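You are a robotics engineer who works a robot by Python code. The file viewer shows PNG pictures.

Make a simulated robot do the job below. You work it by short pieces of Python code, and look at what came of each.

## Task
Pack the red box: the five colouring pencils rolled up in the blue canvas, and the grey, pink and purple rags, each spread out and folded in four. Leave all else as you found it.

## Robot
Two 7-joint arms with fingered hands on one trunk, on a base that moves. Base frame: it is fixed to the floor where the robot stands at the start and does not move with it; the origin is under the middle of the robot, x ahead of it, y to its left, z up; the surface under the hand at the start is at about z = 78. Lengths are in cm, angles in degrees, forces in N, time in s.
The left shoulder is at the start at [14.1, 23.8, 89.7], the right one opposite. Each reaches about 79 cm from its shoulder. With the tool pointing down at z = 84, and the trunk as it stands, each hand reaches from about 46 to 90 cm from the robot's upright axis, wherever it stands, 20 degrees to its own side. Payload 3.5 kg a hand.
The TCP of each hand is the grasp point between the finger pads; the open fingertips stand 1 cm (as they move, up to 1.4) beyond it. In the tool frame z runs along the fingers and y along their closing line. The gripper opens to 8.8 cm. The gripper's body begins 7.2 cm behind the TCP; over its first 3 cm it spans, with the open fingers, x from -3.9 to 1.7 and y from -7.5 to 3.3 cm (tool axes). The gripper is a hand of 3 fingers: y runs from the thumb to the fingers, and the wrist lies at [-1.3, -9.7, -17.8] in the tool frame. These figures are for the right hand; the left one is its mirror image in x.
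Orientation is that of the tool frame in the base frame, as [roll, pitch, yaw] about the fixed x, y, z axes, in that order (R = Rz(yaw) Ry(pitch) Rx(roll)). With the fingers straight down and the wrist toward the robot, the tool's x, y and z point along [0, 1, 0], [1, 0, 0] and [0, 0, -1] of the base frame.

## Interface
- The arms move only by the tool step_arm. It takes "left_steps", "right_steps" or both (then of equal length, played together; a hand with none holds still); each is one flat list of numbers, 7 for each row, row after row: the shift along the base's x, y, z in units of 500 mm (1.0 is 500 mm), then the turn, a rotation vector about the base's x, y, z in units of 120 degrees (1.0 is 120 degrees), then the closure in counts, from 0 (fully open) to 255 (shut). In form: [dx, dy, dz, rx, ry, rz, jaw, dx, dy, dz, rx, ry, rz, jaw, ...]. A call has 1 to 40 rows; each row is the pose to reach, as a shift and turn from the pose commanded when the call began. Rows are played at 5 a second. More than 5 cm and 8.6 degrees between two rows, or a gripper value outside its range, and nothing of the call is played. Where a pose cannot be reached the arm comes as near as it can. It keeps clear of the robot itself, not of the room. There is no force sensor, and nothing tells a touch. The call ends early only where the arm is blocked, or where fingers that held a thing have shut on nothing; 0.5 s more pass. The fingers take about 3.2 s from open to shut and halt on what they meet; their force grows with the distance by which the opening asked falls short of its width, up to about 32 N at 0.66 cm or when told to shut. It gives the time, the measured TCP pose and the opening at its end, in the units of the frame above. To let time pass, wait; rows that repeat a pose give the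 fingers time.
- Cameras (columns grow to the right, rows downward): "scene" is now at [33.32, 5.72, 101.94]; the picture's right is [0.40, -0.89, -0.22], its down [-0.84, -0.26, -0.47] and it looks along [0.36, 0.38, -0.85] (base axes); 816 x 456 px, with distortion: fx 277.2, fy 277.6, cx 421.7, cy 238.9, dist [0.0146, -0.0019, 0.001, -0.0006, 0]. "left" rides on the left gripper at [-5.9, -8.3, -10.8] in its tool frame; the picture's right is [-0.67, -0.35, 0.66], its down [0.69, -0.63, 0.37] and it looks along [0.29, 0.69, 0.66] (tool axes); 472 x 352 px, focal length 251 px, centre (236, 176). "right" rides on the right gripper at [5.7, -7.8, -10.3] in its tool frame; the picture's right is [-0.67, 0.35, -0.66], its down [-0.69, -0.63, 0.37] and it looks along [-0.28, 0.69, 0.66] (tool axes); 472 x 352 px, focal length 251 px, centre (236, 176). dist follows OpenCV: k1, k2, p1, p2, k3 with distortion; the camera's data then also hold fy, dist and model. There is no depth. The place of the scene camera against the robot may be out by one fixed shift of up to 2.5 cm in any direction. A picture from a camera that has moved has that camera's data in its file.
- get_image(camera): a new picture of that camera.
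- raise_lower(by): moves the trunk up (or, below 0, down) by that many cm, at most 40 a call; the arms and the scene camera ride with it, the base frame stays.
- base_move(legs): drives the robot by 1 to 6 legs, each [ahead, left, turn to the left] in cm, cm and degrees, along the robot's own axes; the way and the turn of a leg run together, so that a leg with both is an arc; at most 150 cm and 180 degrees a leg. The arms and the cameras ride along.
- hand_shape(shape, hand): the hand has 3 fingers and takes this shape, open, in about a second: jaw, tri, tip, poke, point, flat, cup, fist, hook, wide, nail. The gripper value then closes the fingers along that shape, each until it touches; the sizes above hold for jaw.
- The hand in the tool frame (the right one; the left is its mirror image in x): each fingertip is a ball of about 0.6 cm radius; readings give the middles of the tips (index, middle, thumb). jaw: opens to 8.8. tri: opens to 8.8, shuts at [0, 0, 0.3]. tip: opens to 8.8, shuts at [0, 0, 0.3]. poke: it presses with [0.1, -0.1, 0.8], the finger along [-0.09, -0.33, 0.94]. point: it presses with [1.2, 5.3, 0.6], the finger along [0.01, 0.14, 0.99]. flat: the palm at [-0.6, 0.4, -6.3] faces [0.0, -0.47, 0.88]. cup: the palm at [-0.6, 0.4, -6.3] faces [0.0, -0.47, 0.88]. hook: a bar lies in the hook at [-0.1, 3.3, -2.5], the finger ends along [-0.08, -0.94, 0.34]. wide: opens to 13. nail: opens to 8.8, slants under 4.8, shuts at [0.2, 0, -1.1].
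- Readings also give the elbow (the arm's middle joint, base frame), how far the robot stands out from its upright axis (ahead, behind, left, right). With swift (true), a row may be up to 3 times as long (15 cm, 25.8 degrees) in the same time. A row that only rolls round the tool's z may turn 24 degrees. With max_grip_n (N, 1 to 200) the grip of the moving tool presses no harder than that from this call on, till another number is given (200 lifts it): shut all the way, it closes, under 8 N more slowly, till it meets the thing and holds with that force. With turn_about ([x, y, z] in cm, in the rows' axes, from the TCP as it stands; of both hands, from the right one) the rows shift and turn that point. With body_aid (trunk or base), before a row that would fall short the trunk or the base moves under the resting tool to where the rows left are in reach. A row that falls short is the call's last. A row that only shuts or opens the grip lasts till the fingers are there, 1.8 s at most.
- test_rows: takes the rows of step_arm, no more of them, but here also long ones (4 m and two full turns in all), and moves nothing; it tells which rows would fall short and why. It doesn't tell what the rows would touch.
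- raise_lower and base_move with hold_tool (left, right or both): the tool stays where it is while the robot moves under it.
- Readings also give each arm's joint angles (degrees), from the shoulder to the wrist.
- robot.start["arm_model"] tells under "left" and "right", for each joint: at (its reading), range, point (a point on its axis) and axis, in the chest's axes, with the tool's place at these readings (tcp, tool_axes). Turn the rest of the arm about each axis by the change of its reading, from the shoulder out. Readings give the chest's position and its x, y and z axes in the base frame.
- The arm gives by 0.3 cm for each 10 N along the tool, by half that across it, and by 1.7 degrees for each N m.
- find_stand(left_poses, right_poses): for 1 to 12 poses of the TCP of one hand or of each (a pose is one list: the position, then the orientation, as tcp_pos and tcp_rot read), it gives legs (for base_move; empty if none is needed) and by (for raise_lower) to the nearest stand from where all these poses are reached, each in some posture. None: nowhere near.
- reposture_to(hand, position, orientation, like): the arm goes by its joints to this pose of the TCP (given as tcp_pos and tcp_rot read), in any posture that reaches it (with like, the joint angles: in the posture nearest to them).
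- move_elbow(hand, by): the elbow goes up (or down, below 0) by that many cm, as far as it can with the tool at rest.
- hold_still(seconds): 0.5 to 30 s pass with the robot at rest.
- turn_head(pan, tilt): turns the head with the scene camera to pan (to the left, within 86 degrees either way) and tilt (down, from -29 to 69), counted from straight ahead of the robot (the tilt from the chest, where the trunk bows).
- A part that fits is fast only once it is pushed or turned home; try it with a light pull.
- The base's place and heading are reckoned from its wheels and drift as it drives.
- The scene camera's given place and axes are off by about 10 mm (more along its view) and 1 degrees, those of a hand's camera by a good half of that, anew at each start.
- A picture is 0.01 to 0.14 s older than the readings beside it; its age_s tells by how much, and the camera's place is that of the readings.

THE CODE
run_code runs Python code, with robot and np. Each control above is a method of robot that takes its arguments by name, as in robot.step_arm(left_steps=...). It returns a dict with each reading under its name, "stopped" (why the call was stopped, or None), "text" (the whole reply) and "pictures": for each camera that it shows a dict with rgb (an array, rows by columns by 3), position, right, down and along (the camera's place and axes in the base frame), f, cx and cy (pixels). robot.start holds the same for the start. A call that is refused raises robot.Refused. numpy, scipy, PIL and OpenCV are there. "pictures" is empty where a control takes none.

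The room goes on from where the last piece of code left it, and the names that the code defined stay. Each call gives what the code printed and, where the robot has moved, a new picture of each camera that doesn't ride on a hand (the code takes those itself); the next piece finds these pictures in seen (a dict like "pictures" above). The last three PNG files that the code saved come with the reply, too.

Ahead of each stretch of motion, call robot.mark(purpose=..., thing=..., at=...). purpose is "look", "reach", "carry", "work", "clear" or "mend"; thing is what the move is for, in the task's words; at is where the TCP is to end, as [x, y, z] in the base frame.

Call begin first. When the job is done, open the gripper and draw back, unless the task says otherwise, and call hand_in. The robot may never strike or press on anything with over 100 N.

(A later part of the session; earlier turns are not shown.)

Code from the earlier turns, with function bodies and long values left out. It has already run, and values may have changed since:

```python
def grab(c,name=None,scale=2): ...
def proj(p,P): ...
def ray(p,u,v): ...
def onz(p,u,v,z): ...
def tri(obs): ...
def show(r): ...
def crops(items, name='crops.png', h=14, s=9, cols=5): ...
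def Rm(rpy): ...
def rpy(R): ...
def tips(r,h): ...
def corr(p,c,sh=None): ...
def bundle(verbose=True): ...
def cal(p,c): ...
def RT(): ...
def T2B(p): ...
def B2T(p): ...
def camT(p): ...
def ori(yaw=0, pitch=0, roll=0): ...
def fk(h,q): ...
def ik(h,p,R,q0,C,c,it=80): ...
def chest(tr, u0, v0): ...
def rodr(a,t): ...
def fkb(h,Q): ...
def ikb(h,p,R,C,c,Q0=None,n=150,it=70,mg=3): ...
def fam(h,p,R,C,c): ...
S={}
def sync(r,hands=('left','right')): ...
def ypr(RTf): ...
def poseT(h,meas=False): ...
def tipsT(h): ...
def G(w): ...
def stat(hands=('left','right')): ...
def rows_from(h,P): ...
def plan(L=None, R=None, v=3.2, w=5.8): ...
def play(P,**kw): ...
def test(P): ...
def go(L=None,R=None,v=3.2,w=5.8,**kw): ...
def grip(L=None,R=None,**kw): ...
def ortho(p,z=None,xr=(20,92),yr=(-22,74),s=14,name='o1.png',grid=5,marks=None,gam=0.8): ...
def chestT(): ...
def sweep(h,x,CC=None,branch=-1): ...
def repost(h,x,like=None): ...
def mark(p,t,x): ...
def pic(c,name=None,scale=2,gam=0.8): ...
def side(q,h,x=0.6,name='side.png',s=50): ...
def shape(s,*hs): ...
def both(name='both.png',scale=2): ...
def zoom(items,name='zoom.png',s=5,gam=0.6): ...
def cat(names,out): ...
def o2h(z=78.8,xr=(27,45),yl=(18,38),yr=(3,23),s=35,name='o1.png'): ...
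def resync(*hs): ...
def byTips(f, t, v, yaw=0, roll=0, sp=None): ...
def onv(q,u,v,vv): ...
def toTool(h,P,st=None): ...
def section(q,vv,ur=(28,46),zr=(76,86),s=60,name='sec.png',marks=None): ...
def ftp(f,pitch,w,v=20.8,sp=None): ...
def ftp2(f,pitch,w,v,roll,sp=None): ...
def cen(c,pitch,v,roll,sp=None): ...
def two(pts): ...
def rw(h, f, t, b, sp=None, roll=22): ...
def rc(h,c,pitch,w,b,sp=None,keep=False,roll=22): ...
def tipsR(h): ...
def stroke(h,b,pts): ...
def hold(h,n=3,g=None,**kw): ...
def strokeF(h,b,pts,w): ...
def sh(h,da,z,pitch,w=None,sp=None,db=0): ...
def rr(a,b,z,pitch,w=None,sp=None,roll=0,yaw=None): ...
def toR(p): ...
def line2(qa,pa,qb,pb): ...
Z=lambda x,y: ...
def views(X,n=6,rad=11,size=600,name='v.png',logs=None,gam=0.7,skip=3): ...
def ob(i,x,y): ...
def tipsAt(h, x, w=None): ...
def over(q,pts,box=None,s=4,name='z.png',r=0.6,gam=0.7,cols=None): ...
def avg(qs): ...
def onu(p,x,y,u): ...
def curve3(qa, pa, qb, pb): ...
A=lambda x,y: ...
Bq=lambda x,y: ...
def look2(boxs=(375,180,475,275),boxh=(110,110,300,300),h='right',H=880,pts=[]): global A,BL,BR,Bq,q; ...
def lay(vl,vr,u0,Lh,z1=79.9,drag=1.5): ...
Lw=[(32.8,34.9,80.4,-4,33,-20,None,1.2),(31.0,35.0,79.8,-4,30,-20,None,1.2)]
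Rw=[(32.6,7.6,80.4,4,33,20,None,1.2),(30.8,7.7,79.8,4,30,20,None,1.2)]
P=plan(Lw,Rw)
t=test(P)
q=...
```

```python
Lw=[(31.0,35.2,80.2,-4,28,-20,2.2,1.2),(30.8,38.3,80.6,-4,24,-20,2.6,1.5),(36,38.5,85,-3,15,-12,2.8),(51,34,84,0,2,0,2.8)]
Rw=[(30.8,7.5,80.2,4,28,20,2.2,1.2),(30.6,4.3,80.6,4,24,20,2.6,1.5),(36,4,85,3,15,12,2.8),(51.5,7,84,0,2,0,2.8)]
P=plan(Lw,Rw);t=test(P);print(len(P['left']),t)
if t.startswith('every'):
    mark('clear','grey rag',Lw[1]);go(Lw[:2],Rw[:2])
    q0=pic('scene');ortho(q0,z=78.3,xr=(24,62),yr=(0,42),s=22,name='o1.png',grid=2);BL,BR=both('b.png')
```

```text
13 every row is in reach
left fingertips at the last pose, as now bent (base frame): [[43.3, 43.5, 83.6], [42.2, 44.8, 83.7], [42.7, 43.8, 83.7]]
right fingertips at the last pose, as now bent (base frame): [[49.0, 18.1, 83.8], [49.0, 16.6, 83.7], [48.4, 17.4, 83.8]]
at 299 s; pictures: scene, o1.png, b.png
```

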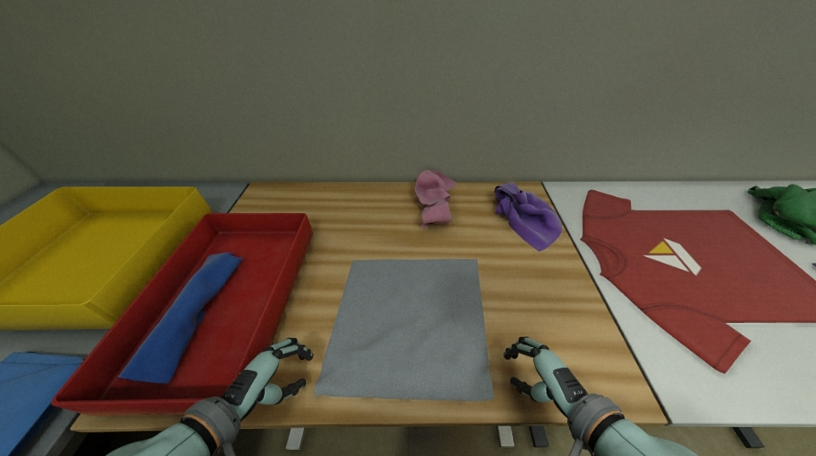

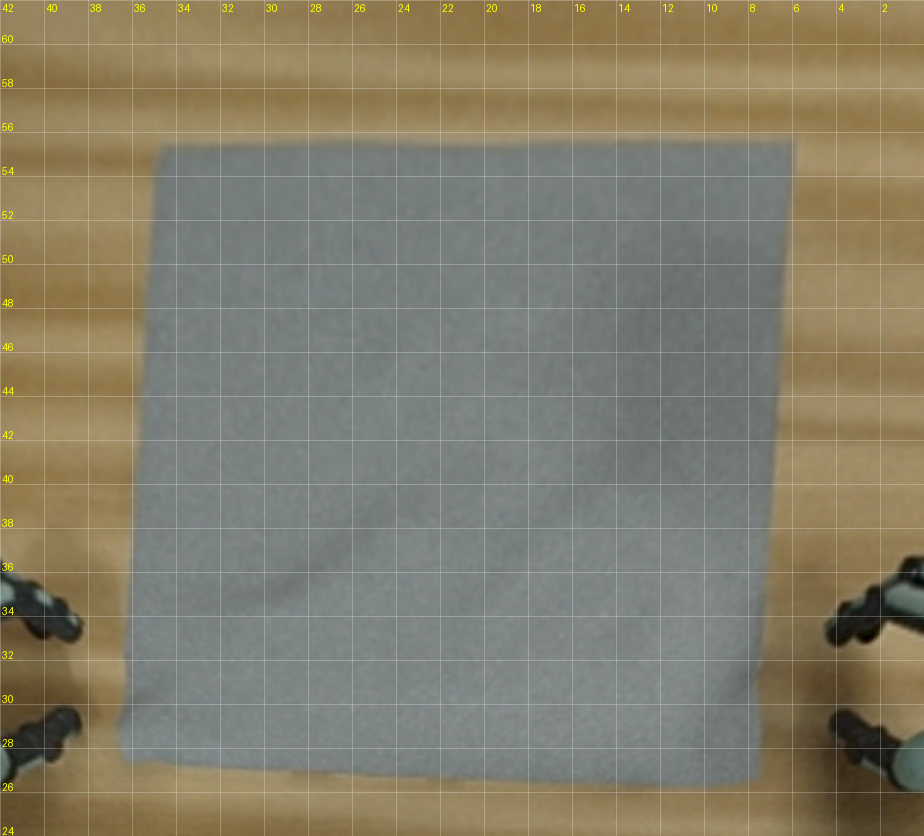

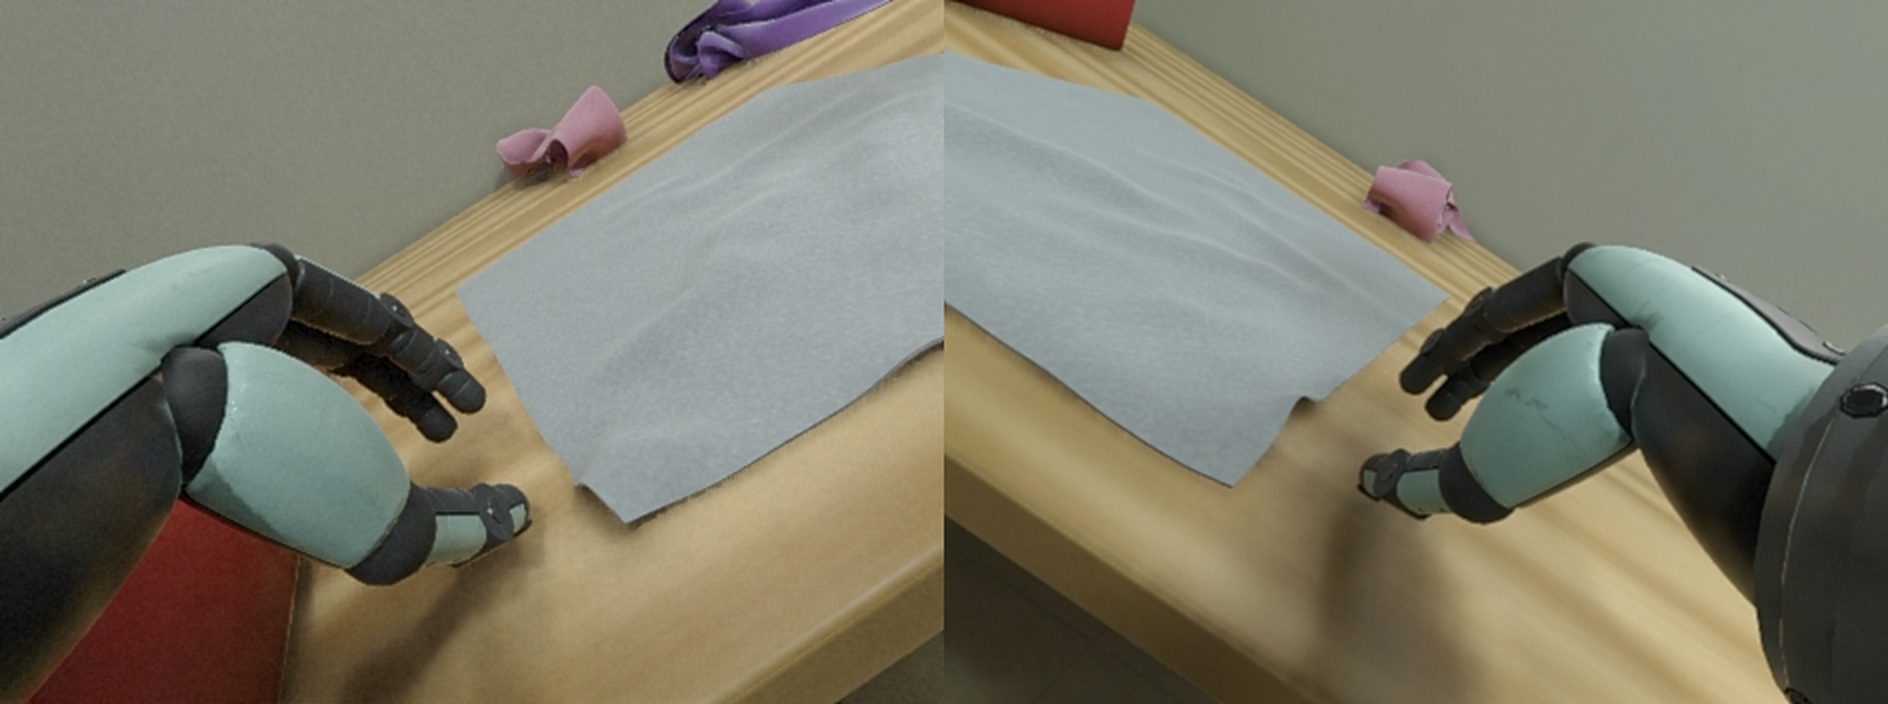

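```python
Lw=[(35,38,84,-3,15,-12,3.0),(53,33.2,83,0,2,0,3.0),(54.0,32.9,81,0,0.6,0,3.0,1.6)]
Rw=[(35,4.6,84,3,15,12,3.0),(53.2,7.4,83,0,2,0,3.0),(54.2,7.6,81,0,0.6,0,3.0,1.6)]
mark('reach','grey rag',(54.2,7.6,78.6));go(Lw,Rw);stat()
BL,BR=both('b.png');o2h(z=78.25,xr=(48,60),yl=(28,40),yr=(1,13),s=60)
```

```text
left meas [54.   32.97 80.96 -0.1   0.8   0.1 ] cmd [54.  32.9 81.  -0.   0.6  0. ] w 2.96 q [ 51.  31. -35.  94.  50. -96.  76.] elb [23. 54. 93.]
right meas [54.16  7.6  81.07  0.    0.6  -0.3 ] cmd [54.2  7.6 81.  -0.   0.6  0. ] w 2.92 q [  45.   14.  -18.   92.   38. -103.   62.] elb [21. -8. 88.]
t 301.4 trunk [-19.4, 26.0] stopped None
at 301 s; pictures: scene, b.png, o1.png
```

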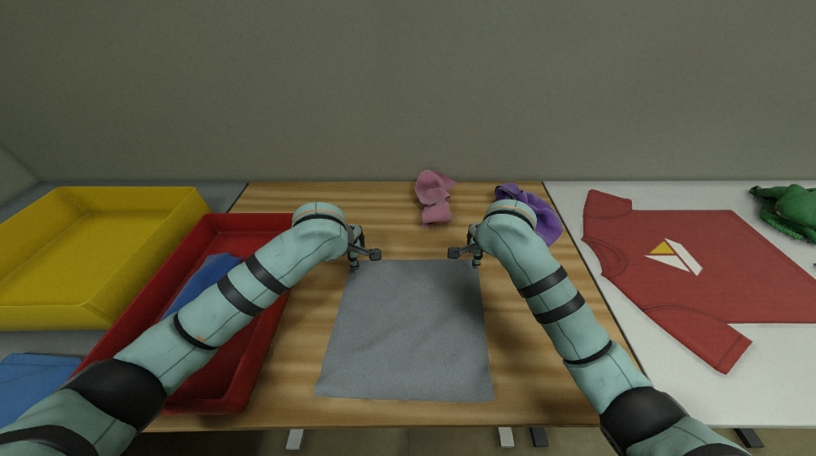

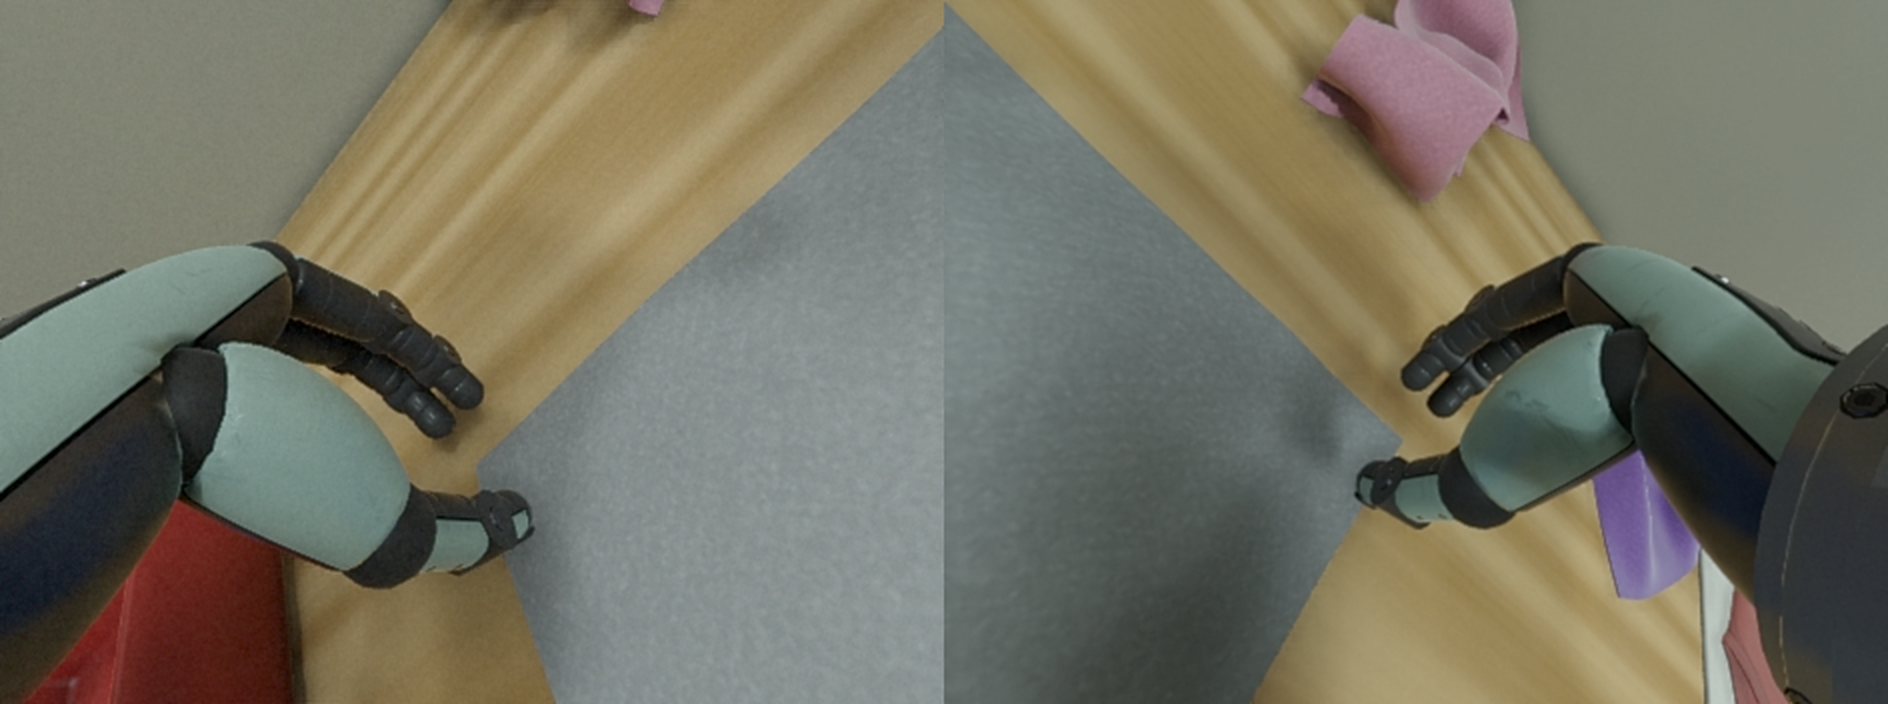

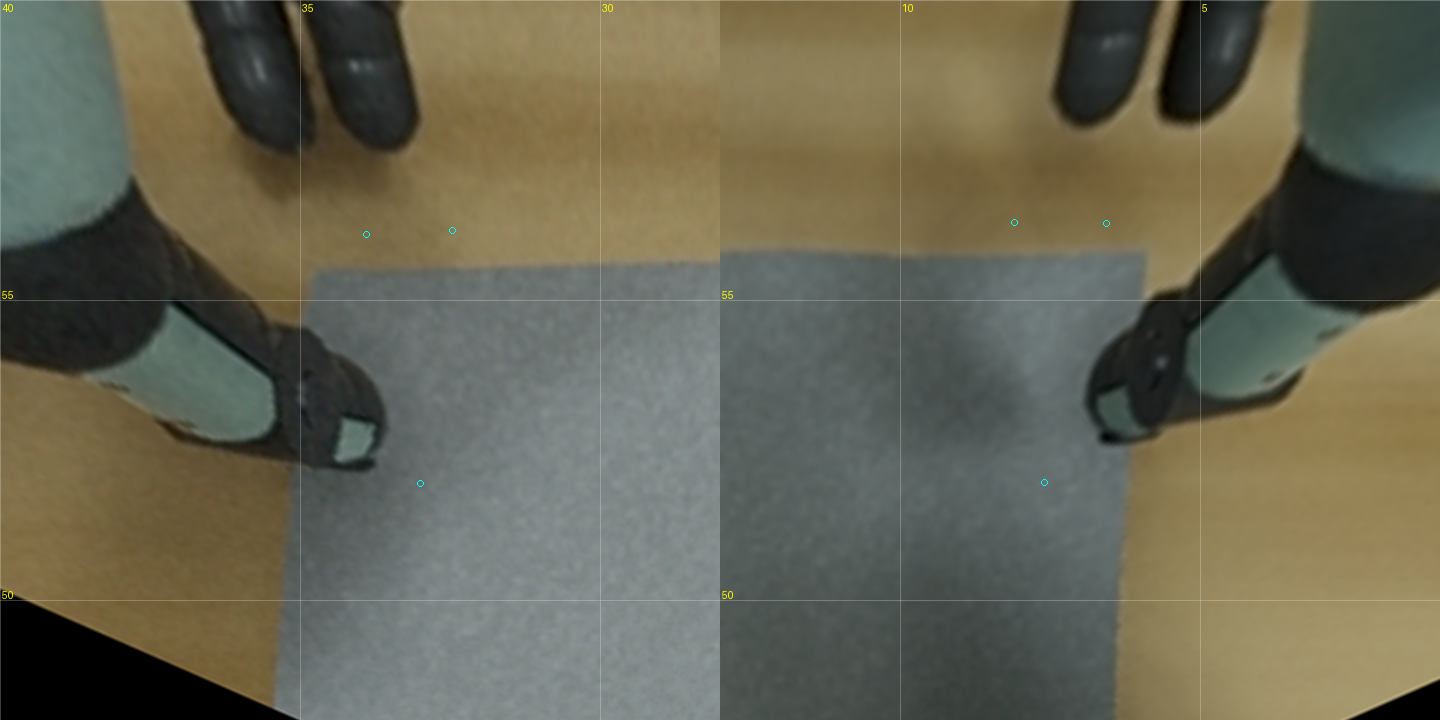

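```python
go([(54.0,33.0,78.62,0,0.5,0,3.0,1.2)],[(54.25,7.8,78.62,0,0.5,0,3.0,1.2)]);stat();print(np.round(tipsT('left'),2),np.round(tipsT('right'),2))
grip(0,0,max_grip_n=20);stat();print(S['left_fingertips'],S['right_fingertips'])
BL,BR=both('b.png');q=pic('scene');ortho(q,z=78.3,xr=(24,62),yr=(0,42),s=22,name='o1.png',grid=2)
```

```text
left meas [53.83 33.03 79.06 -0.1   0.8  -0.  ] cmd [54.   33.   78.62  0.    0.5  -0.  ] w 3.0 q [ 50.  30. -36.  91.  48. -92.  74.] elb [23. 54. 92.]
right meas [54.14  7.76 79.08  0.1   0.7  -0.2 ] cmd [54.25  7.8  78.62  0.    0.5  -0.  ] w 2.96 q [ 44.  14. -19.  89.  36. -98.  61.] elb [21. -8. 88.]
t 302.3 trunk [-19.4, 26.0] stopped None
[[55.98 32.52 78.9 ]
 [55.91 33.96 78.86]
 [51.84 32.99 78.81]] [[56.28  8.26 78.89]
 [56.26  6.73 78.85]
 [52.06  7.79 78.83]]
left meas [53.85 33.02 79.   -0.1   0.6  -0.2 ] cmd [54.   33.   78.62  0.    0.5   0.  ] w 0.0 q [ 50.  30. -36.  91.  48. -92.  74.] elb [23. 54. 92.]
right meas [54.12  7.81 79.11  0.1   0.7  -0.2 ] cmd [54.25  7.8  78.62  0.    0.5   0.  ] w 0.0 q [ 44.  14. -19.  89.  36. -98.  61.] elb [21. -8. 88.]
t 304.6 trunk [-19.4, 26.0] stopped None
[[-0.52, -0.13, 0.16], [0.9, -0.38, 0.18], [0.07, -1.29, 0.17]] [[0.42, -0.12, 0.23], [-1.03, -0.24, 0.27], [-0.03, -1.1, 0.27]]
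at 305 s; pictures: scene, b.png, o1.png
```

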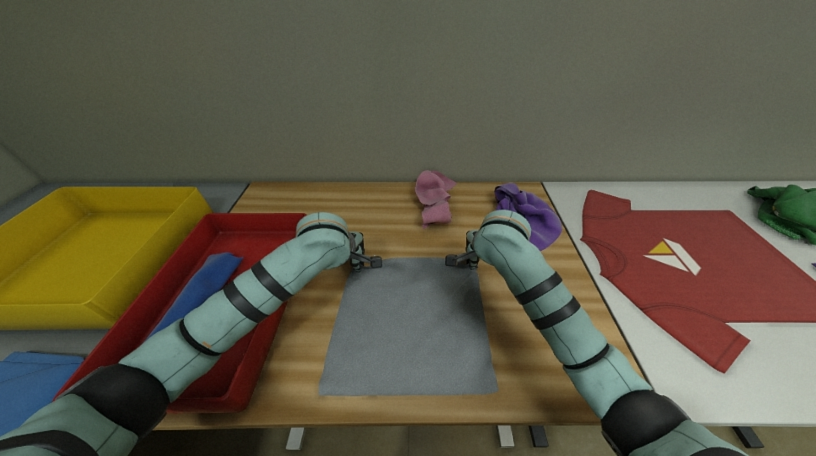

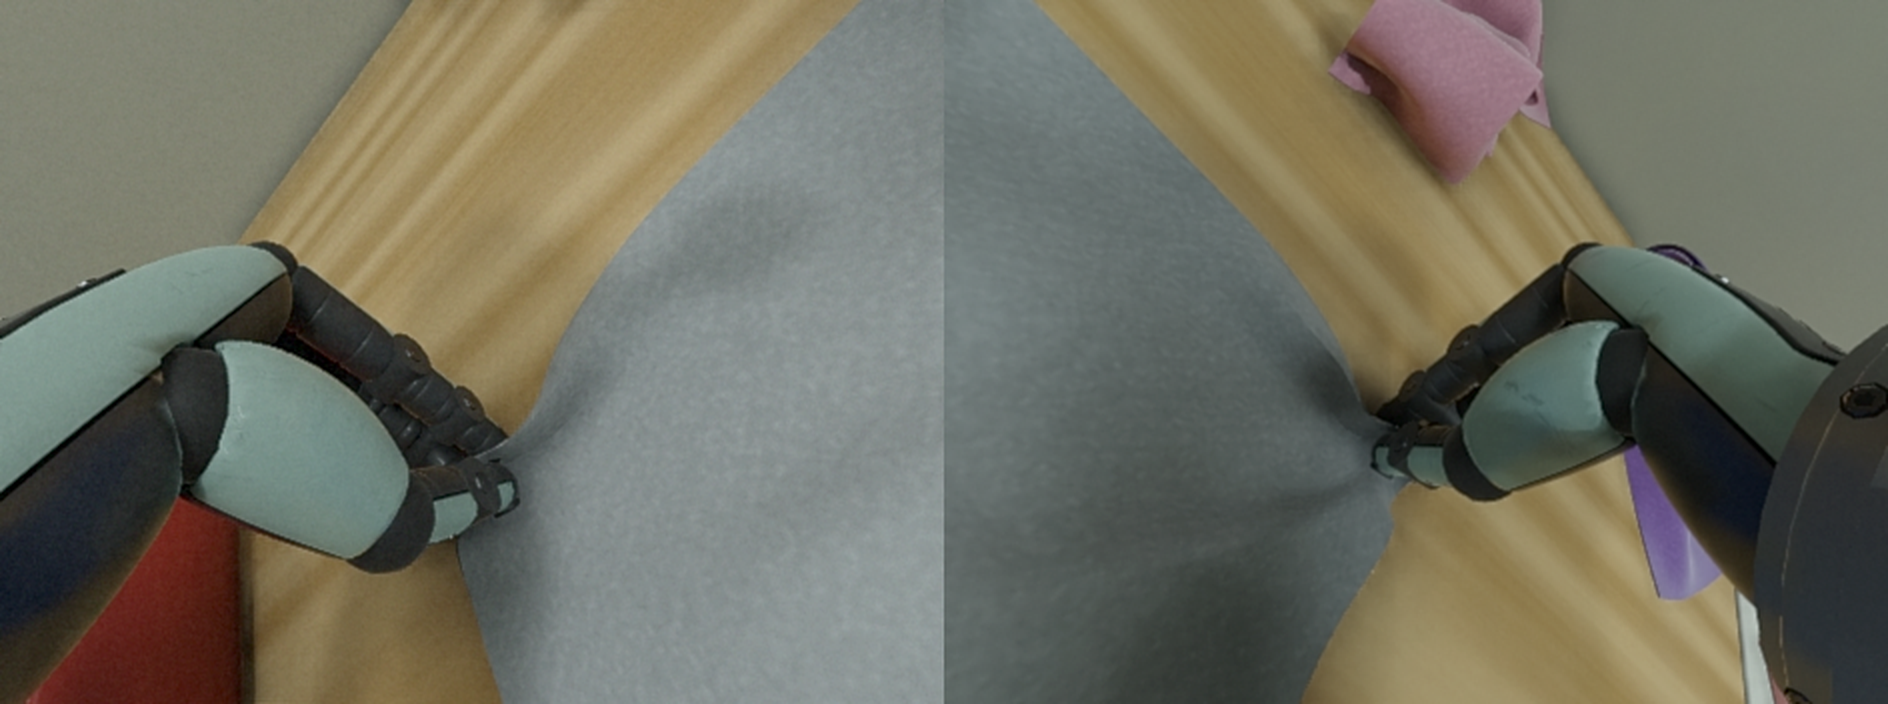

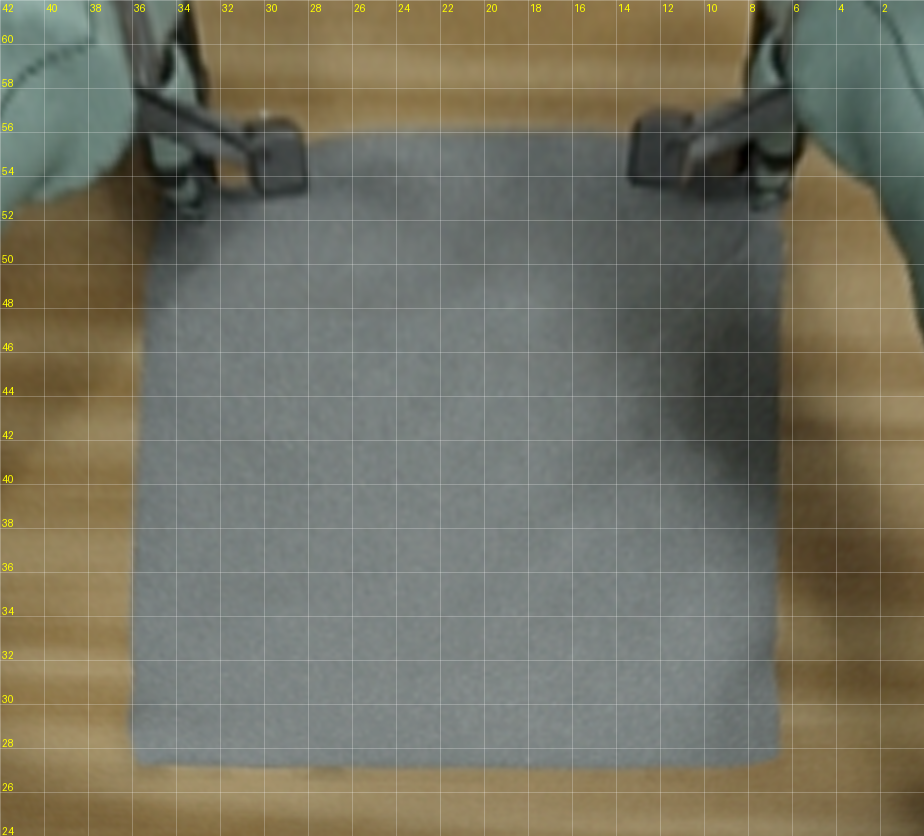

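```python
pth=[(56.5,80.0,1,0,1.8),(60.5,81.8,3,3,2.2),(57,87,8,7,2.4),(49,88.3,16,12,2.6),(41.5,85.3,26,18,2.4)]
Lw=[(u,33.1,z,0,p,-r,None,s) for u,z,p,r,s in pth];Rw=[(u+.2,7.8,z,0,p,r,None,s) for u,z,p,r,s in pth]
P=plan(Lw,Rw);t=test(P);print(len(P['left']),t)
if t.startswith('every'):
    mark('work','grey rag',(37.3,7.8,80.3));go(Lw[:2],Rw[:2]);stat()
    BL,BR=both('b.png');q=pic('scene');ortho(q,z=78.3,xr=(24,66),yr=(0,42),s=22,name='o1.png',grid=2)
```

```text
13 every row is in reach
left fingertips at the last pose, as now bent (base frame): [[33.7, 40.6, 85.2], [33.3, 41.9, 84.7], [32.6, 40.8, 84.6]]
right fingertips at the last pose, as now bent (base frame): [[39.0, 16.8, 85.3], [39.4, 15.5, 84.7], [38.4, 16.3, 84.7]]
left meas [60.53 33.12 81.88 -0.14  2.9  -3.2 ] cmd [60.5 33.1 81.8  0.   3.  -3. ] w 0.0 q [ 58.  29. -34.  77.  49. -82.  66.] elb [26. 52. 95.]
right meas [60.75  7.82 81.88 -0.05  2.9   2.9 ] cmd [60.7  7.8 81.8  0.   3.   3. ] w 0.0 q [ 54.  15. -17.  75.  37. -88.  56.] elb [25. -7. 92.]
t 306.4 trunk [-19.4, 26.0] stopped None
at 307 s; pictures: scene, b.png, o1.png
```

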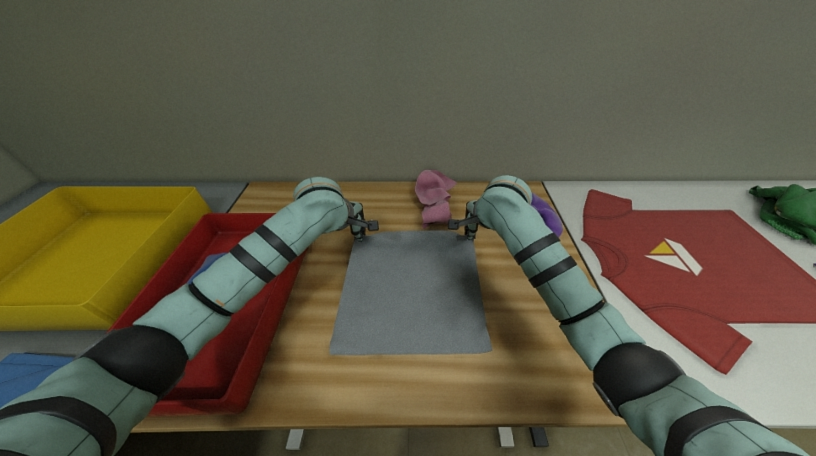

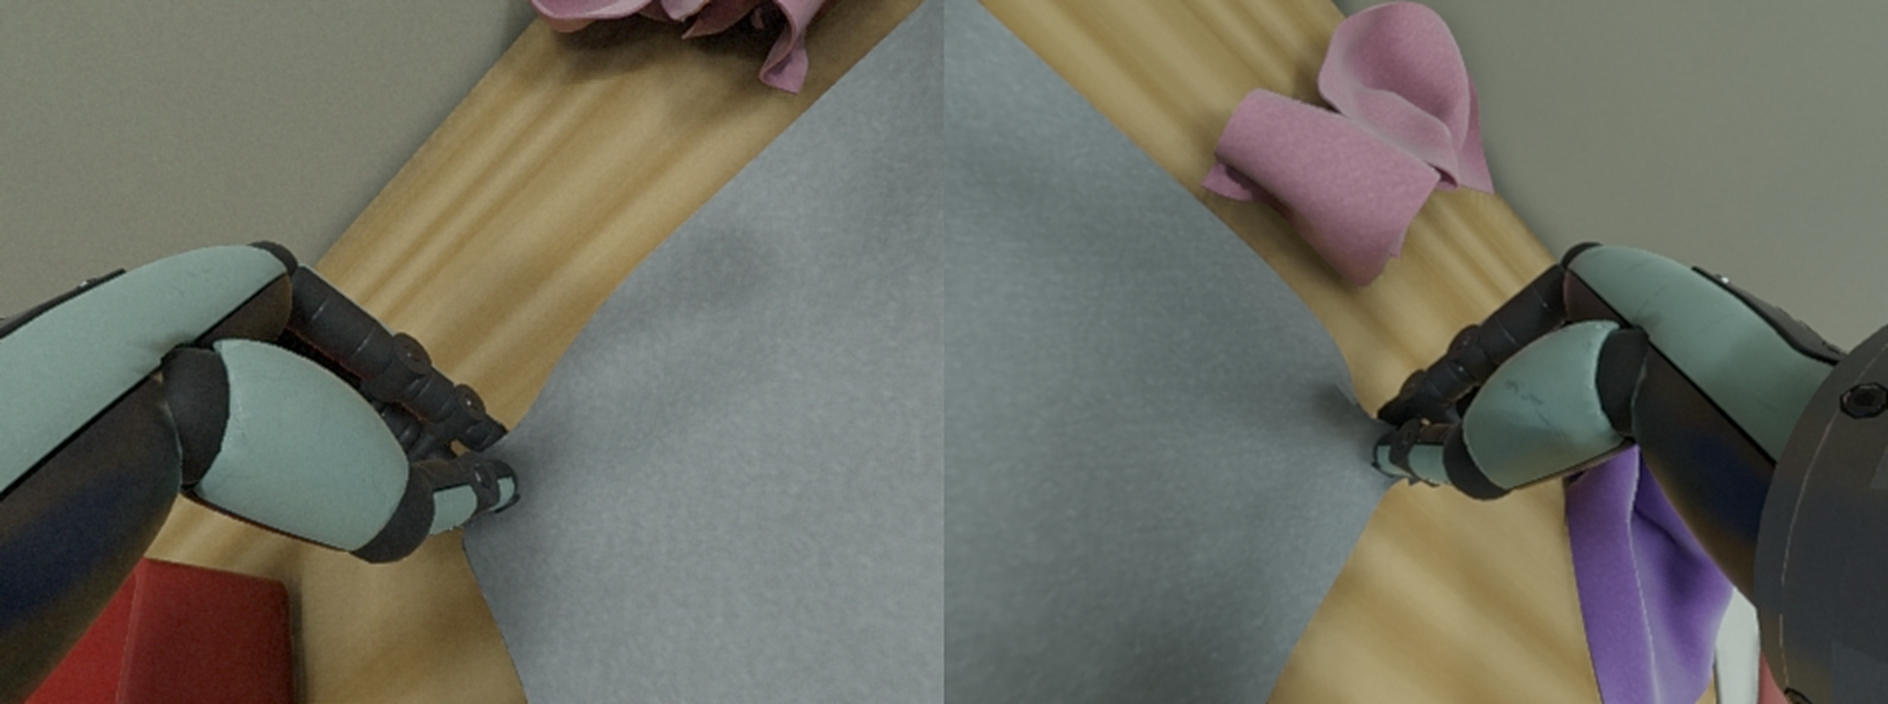

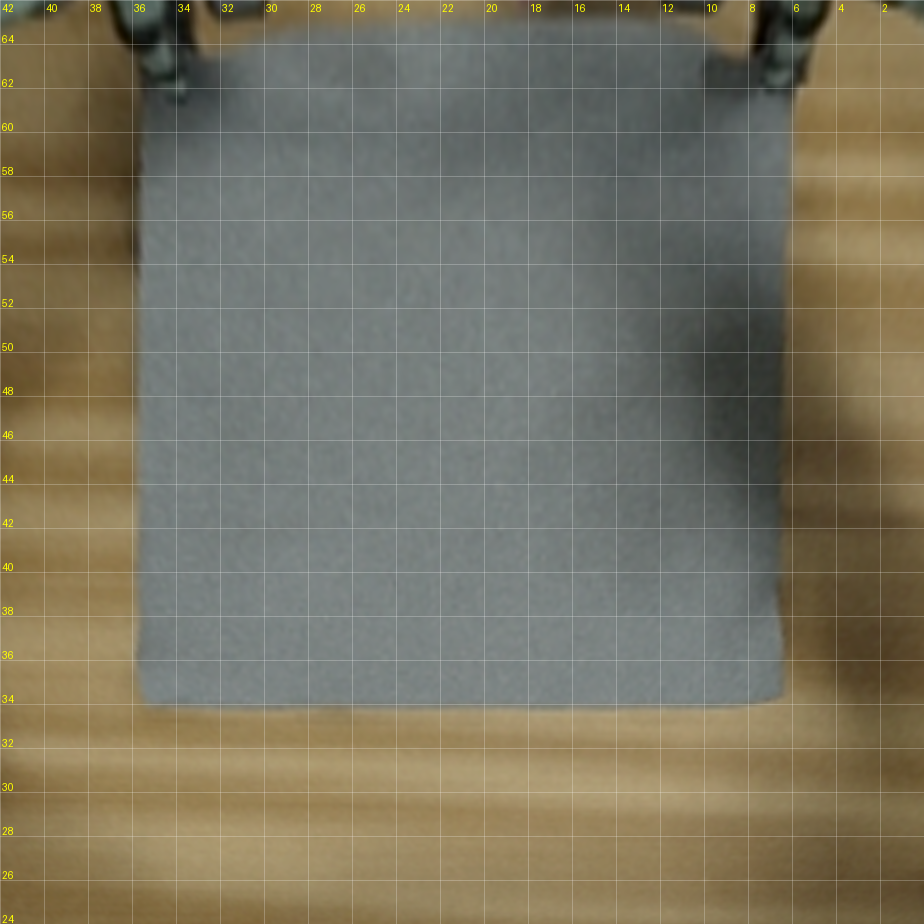

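```python
pth=[(57,87,8,7,2.6),(49,88.3,17,12,2.8),(41.5,85.3,28,18,2.6),(37.8,81.3,35,20,2.0)]
Lw=[(u,33.2+.6*k,z,0,p,-r,None,s) for k,(u,z,p,r,s) in zip((.2,.6,1,1),pth)];Rw=[(u+.2,7.8+.5*k,z,0,p,r,None,s) for k,(u,z,p,r,s) in zip((.2,.6,1,1),pth)]
go(Lw,Rw);stat()
BL,BR=both('b.png');q=pic('scene');ortho(q,z=78.5,xr=(26,56),yr=(0,42),s=30,name='o1.png',grid=2)
```

```text
left meas [ 37.67  33.85  81.25  -0.01  35.12 -19.94] cmd [ 37.8  33.8  81.3   0.   35.  -20. ] w 0.0 q [  3.  40. -32. 131. -10. -48.  82.] elb [ 0. 62. 87.]
right meas [37.95  8.26 81.33 -0.16 35.1  20.06] cmd [38.   8.3 81.3  0.  35.  20. ] w 0.0 q [ -1.  23. -27. 130.  -4. -46.  60.] elb [ -2. -15.  83.]
t 309.4 trunk [-19.4, 26.0] stopped None
at 310 s; pictures: scene, b.png, o1.png
```

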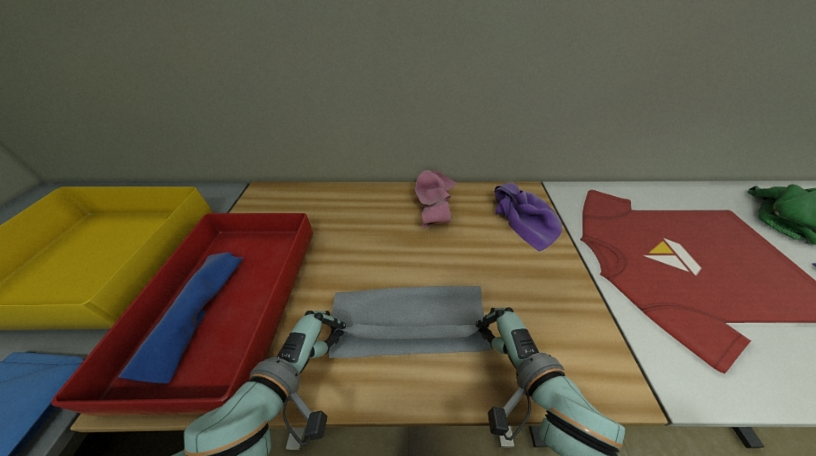

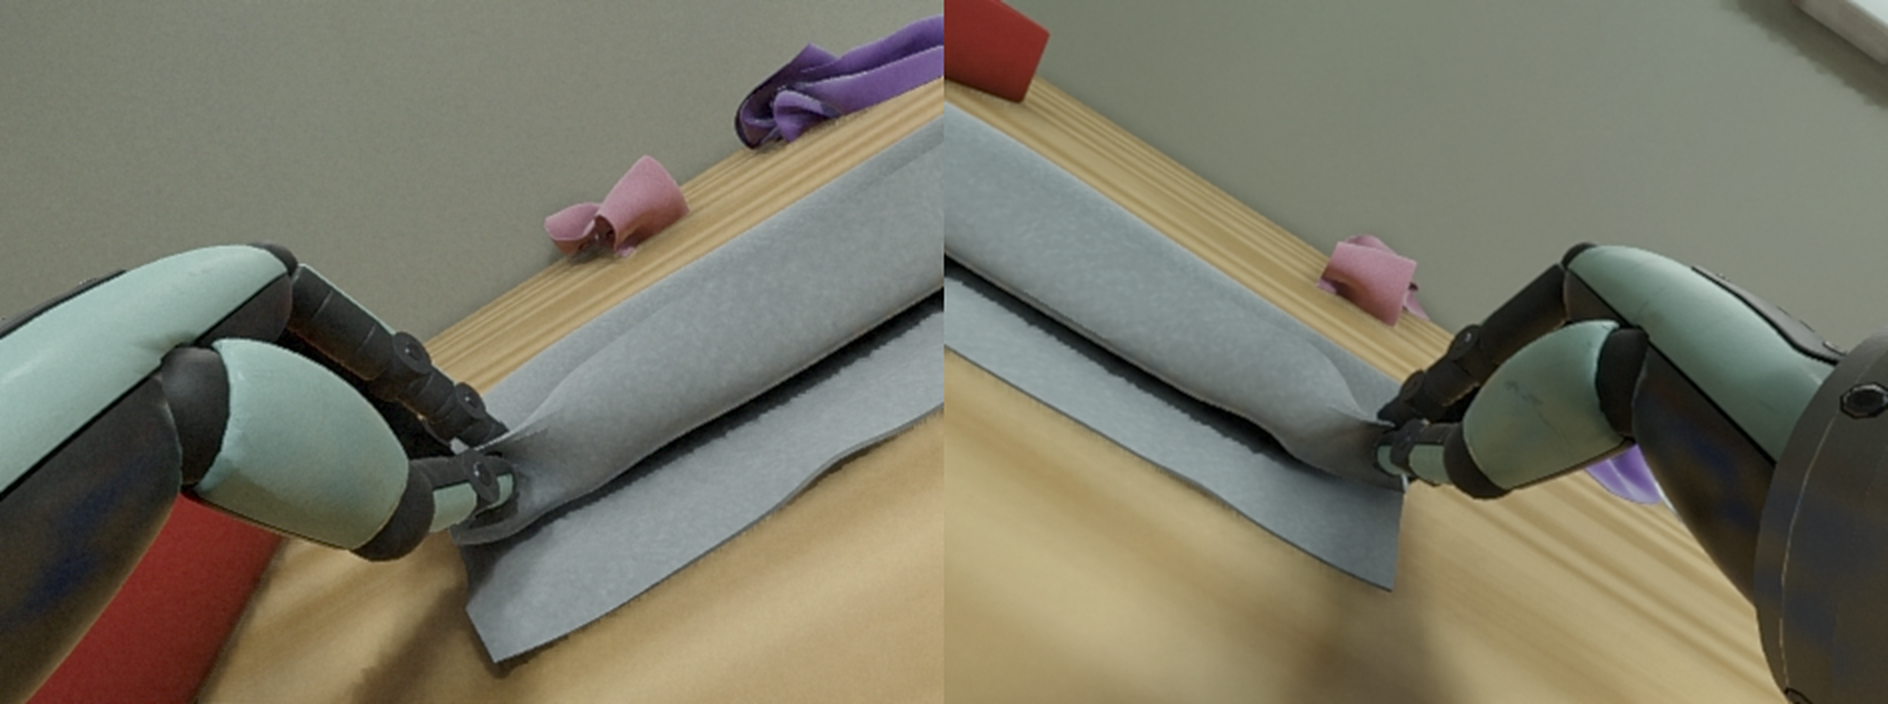

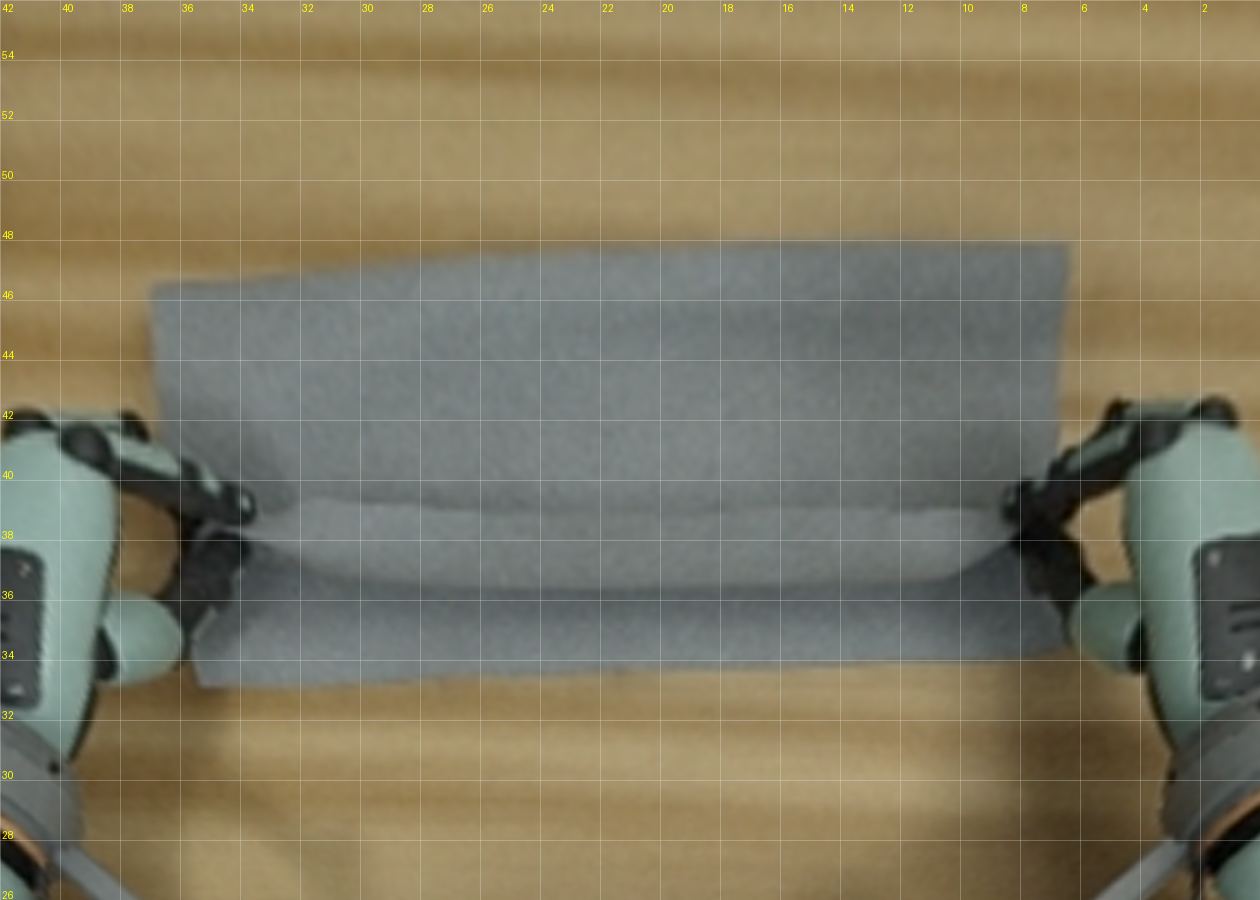

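```python
Lw=[(37.0,33.8,80.4,0,37,-20,None,1.2),(36.8,34.1,80.9,0,34,-20,2.2,1.2),(36.3,38.0,81.3,0,28,-20,2.6,1.5)]
Rw=[(37.5,8.3,80.4,0,37,20,None,1.2),(37.3,8.0,80.9,0,34,20,2.2,1.2),(36.8,4.0,81.3,0,28,20,2.6,1.5)]
go(Lw[:1],Rw[:1]);mark('clear','grey rag',Rw[-1]);go(Lw[1:],Rw[1:]);stat()
BL,BR=both('b.png');q=pic('scene');ortho(q,z=78.5,xr=(26,56),yr=(0,42),s=30,name='o1.png',grid=2)
```

```text
left meas [ 36.27  38.02  81.34   0.05  28.09 -20.04] cmd [ 36.3  38.   81.3   0.   28.  -20. ] w 2.57 q [  2.  51. -27. 135.   3. -49.  84.] elb [-0. 66. 91.]
right meas [36.8   3.97 81.42  0.07 28.2  19.95] cmd [36.8  4.  81.3  0.  28.  20. ] w 2.54 q [ -1.  33. -22. 135.  11. -53.  63.] elb [ -2. -20.  85.]
t 313.2 trunk [-19.4, 26.0] stopped None
at 313 s; pictures: scene, b.png, o1.png
```

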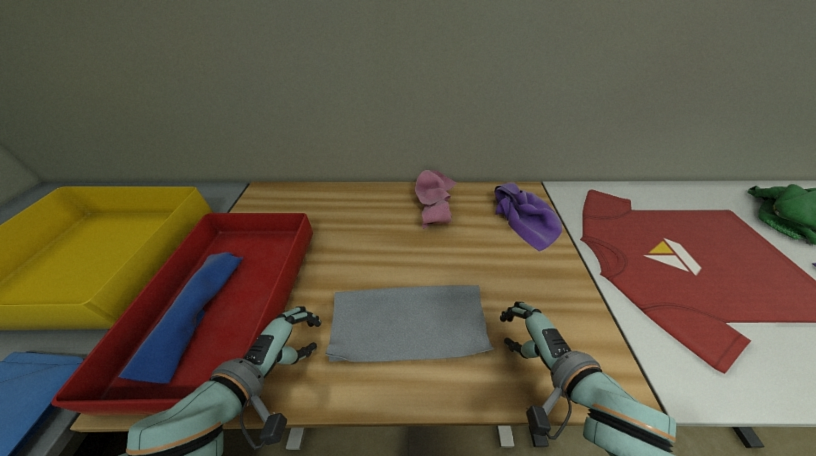

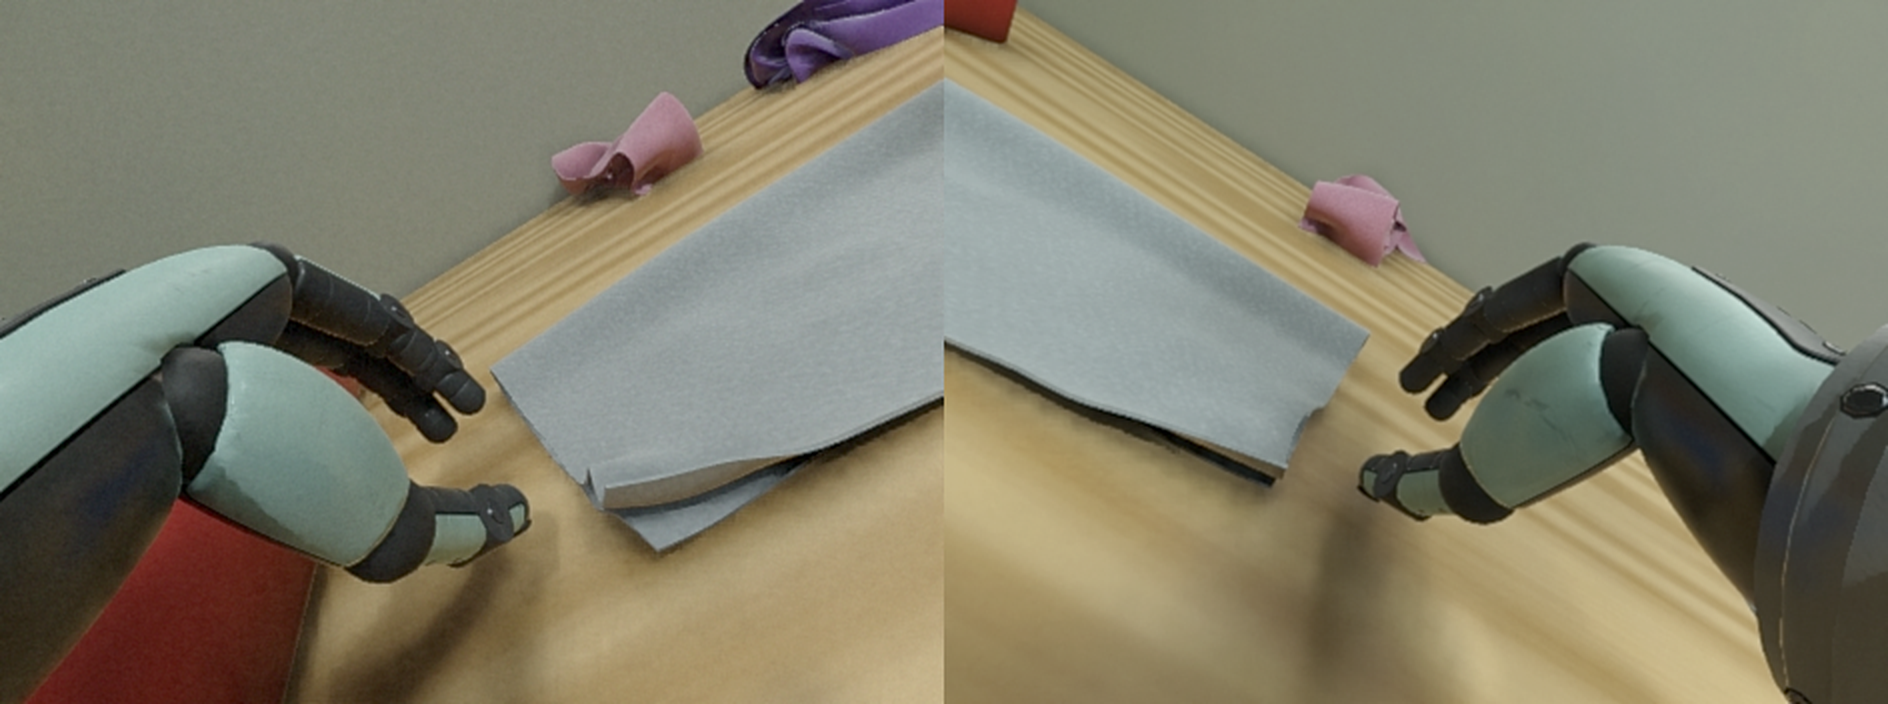

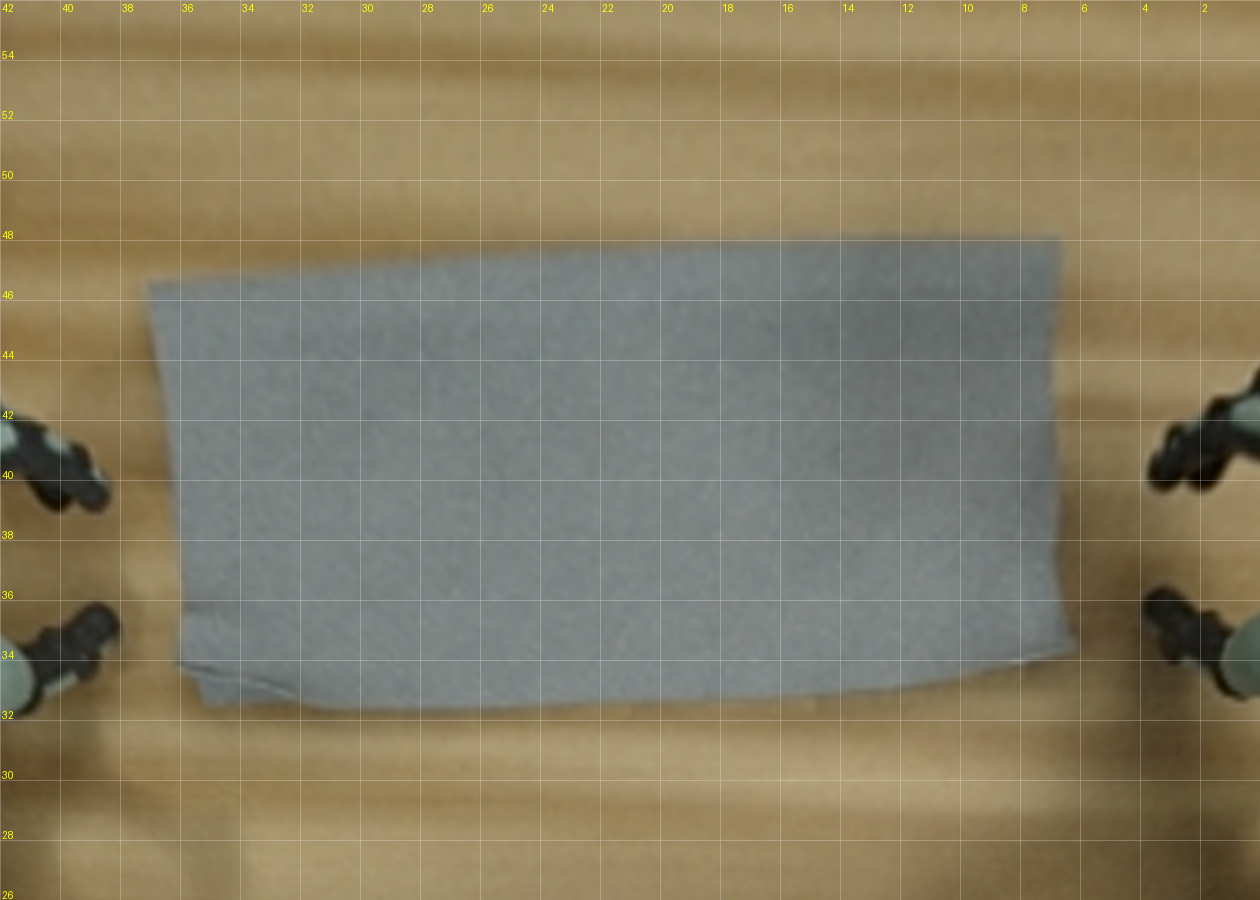

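```python
for x in [(35.9,8.2,78.7,90,0,0),(35.6,33,80.6,90,-20,0)]: sweep('right',x)
for x in [(45.7,8.4,78.7,-90,0,0),(45,33,80.6,-90,30,0)]: sweep('left',x)
Lw=[(39,35,86,-20,15,-10,3.2),(45,13,85,-78,2,0,3.2),(45.7,8.5,81.5,-90,0.5,0,3.2,2)]
Rw=[(36.5,2.5,84,20,15,10,3.2),(36,6,83.5,78,2,0,3.2),(35.9,8.2,81.5,90,0.5,0,3.2,2)]
P=plan(Lw,Rw);print(len(P['left']),test(P))
```

```text
right (35.9, 8.2, 78.7, 90, 0, 0)
   [12. -4. 83.] [  27.    1.    3.  109.  104. -152.   -1.]
   [ 17. -22.  92.] [ 38.  43. -33. 109. 102. -89. -15.]
   [ 19. -24.  96.] [ 45.  52. -46. 110. 103. -74. -17.]
   [ 22. -25. 103.] [ 59.  60. -66. 110. 105. -56. -22.]
   [ 24. -25. 107.] [ 71.  63. -81. 111. 109. -44. -26.]
   [ 26. -23. 113.] [  89.   62. -104.  111.  118.  -28.  -37.]
   [ 28. -19. 117.] [ 102.   57. -122.  110.  141.  -16.  -61.]
   [ 30. -14. 121.] [ 115.   48. -141.  110. -141.  -15. -131.]
right (35.6, 33, 80.6, 90, -20, 0)
   [18. 10. 91.] [  52.  -20.  -24.   75.   63. -130.    8.]
   [27.  4. 96.] [  68.    1.  -52.   76.   86. -106.   17.]
   [ 30.   2. 100.] [ 79.   7. -66.  76.  94. -91.  17.]
   [ 31.   2. 105.] [ 88.  10. -79.  76. 101. -77.  16.]
   [ 32.   4. 113.] [ 105.   10. -100.   76.  116.  -55.    8.]
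   [ 30.   7. 117.] [ 116.    7. -114.   76.  132.  -42.   -2.]
   [ 25.  15. 122.] [ 134.   -7. -140.   75. -161.  -29.  -52.]
left (45.7, 8.4, 78.7, -90, 0, 0)
   [22. 32. 92.] [  57.  -13.   -6.   60.   64. -103.  -26.]
   [28. 40. 96.] [ 68.   8. -47.  61.  93. -77. -20.]
   [ 30.  41. 101.] [ 79.  15. -69.  61. 109. -60. -23.]
   [ 32.  40. 106.] [ 90.  18. -91.  61. 128. -45. -32.]
   [ 32.  38. 111.] [ 101.   16. -110.   61.  155.  -35.  -49.]
   [ 31.  33. 115.] [ 112.    8. -135.   61. -152.  -33.  -81.]
left (45, 33, 80.6, -90, 30, 0)
   [18. 46. 86.] [  39.    9.   17.   77.  118. -129.  -32.]
   [19. 58. 91.] [ 40.  38. -23.  77. 134. -86. -53.]
   [20. 61. 96.] [ 47.  48. -41.  77. 147. -73. -64.]
   [ 22.  63. 100.] [ 55.  54. -59.  78. 161. -63. -76.]
   [ 30.  32. 106.] [  98.   -8.  134.   77.   18. -157.  -79.]
   [ 27.  60. 110.] [  86.   56. -113.   78. -147.  -58. -113.]
   [ 30.  55. 114.] [ 100.   47. -140.   77. -115.  -68. -126.]
17 every row is in reach
left fingertips at the last pose, as now bent (base frame): [[42.8, 16.1, 81.2], [44.2, 16.3, 81.2], [42.5, 19.8, 81.3]]
right fingertips at the last pose, as now bent (base frame): [[32.5, 17.3, 81.3], [33.9, 17.6, 81.3], [33.8, 13.7, 81.2]]
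at 313 s; pictures: scene
```

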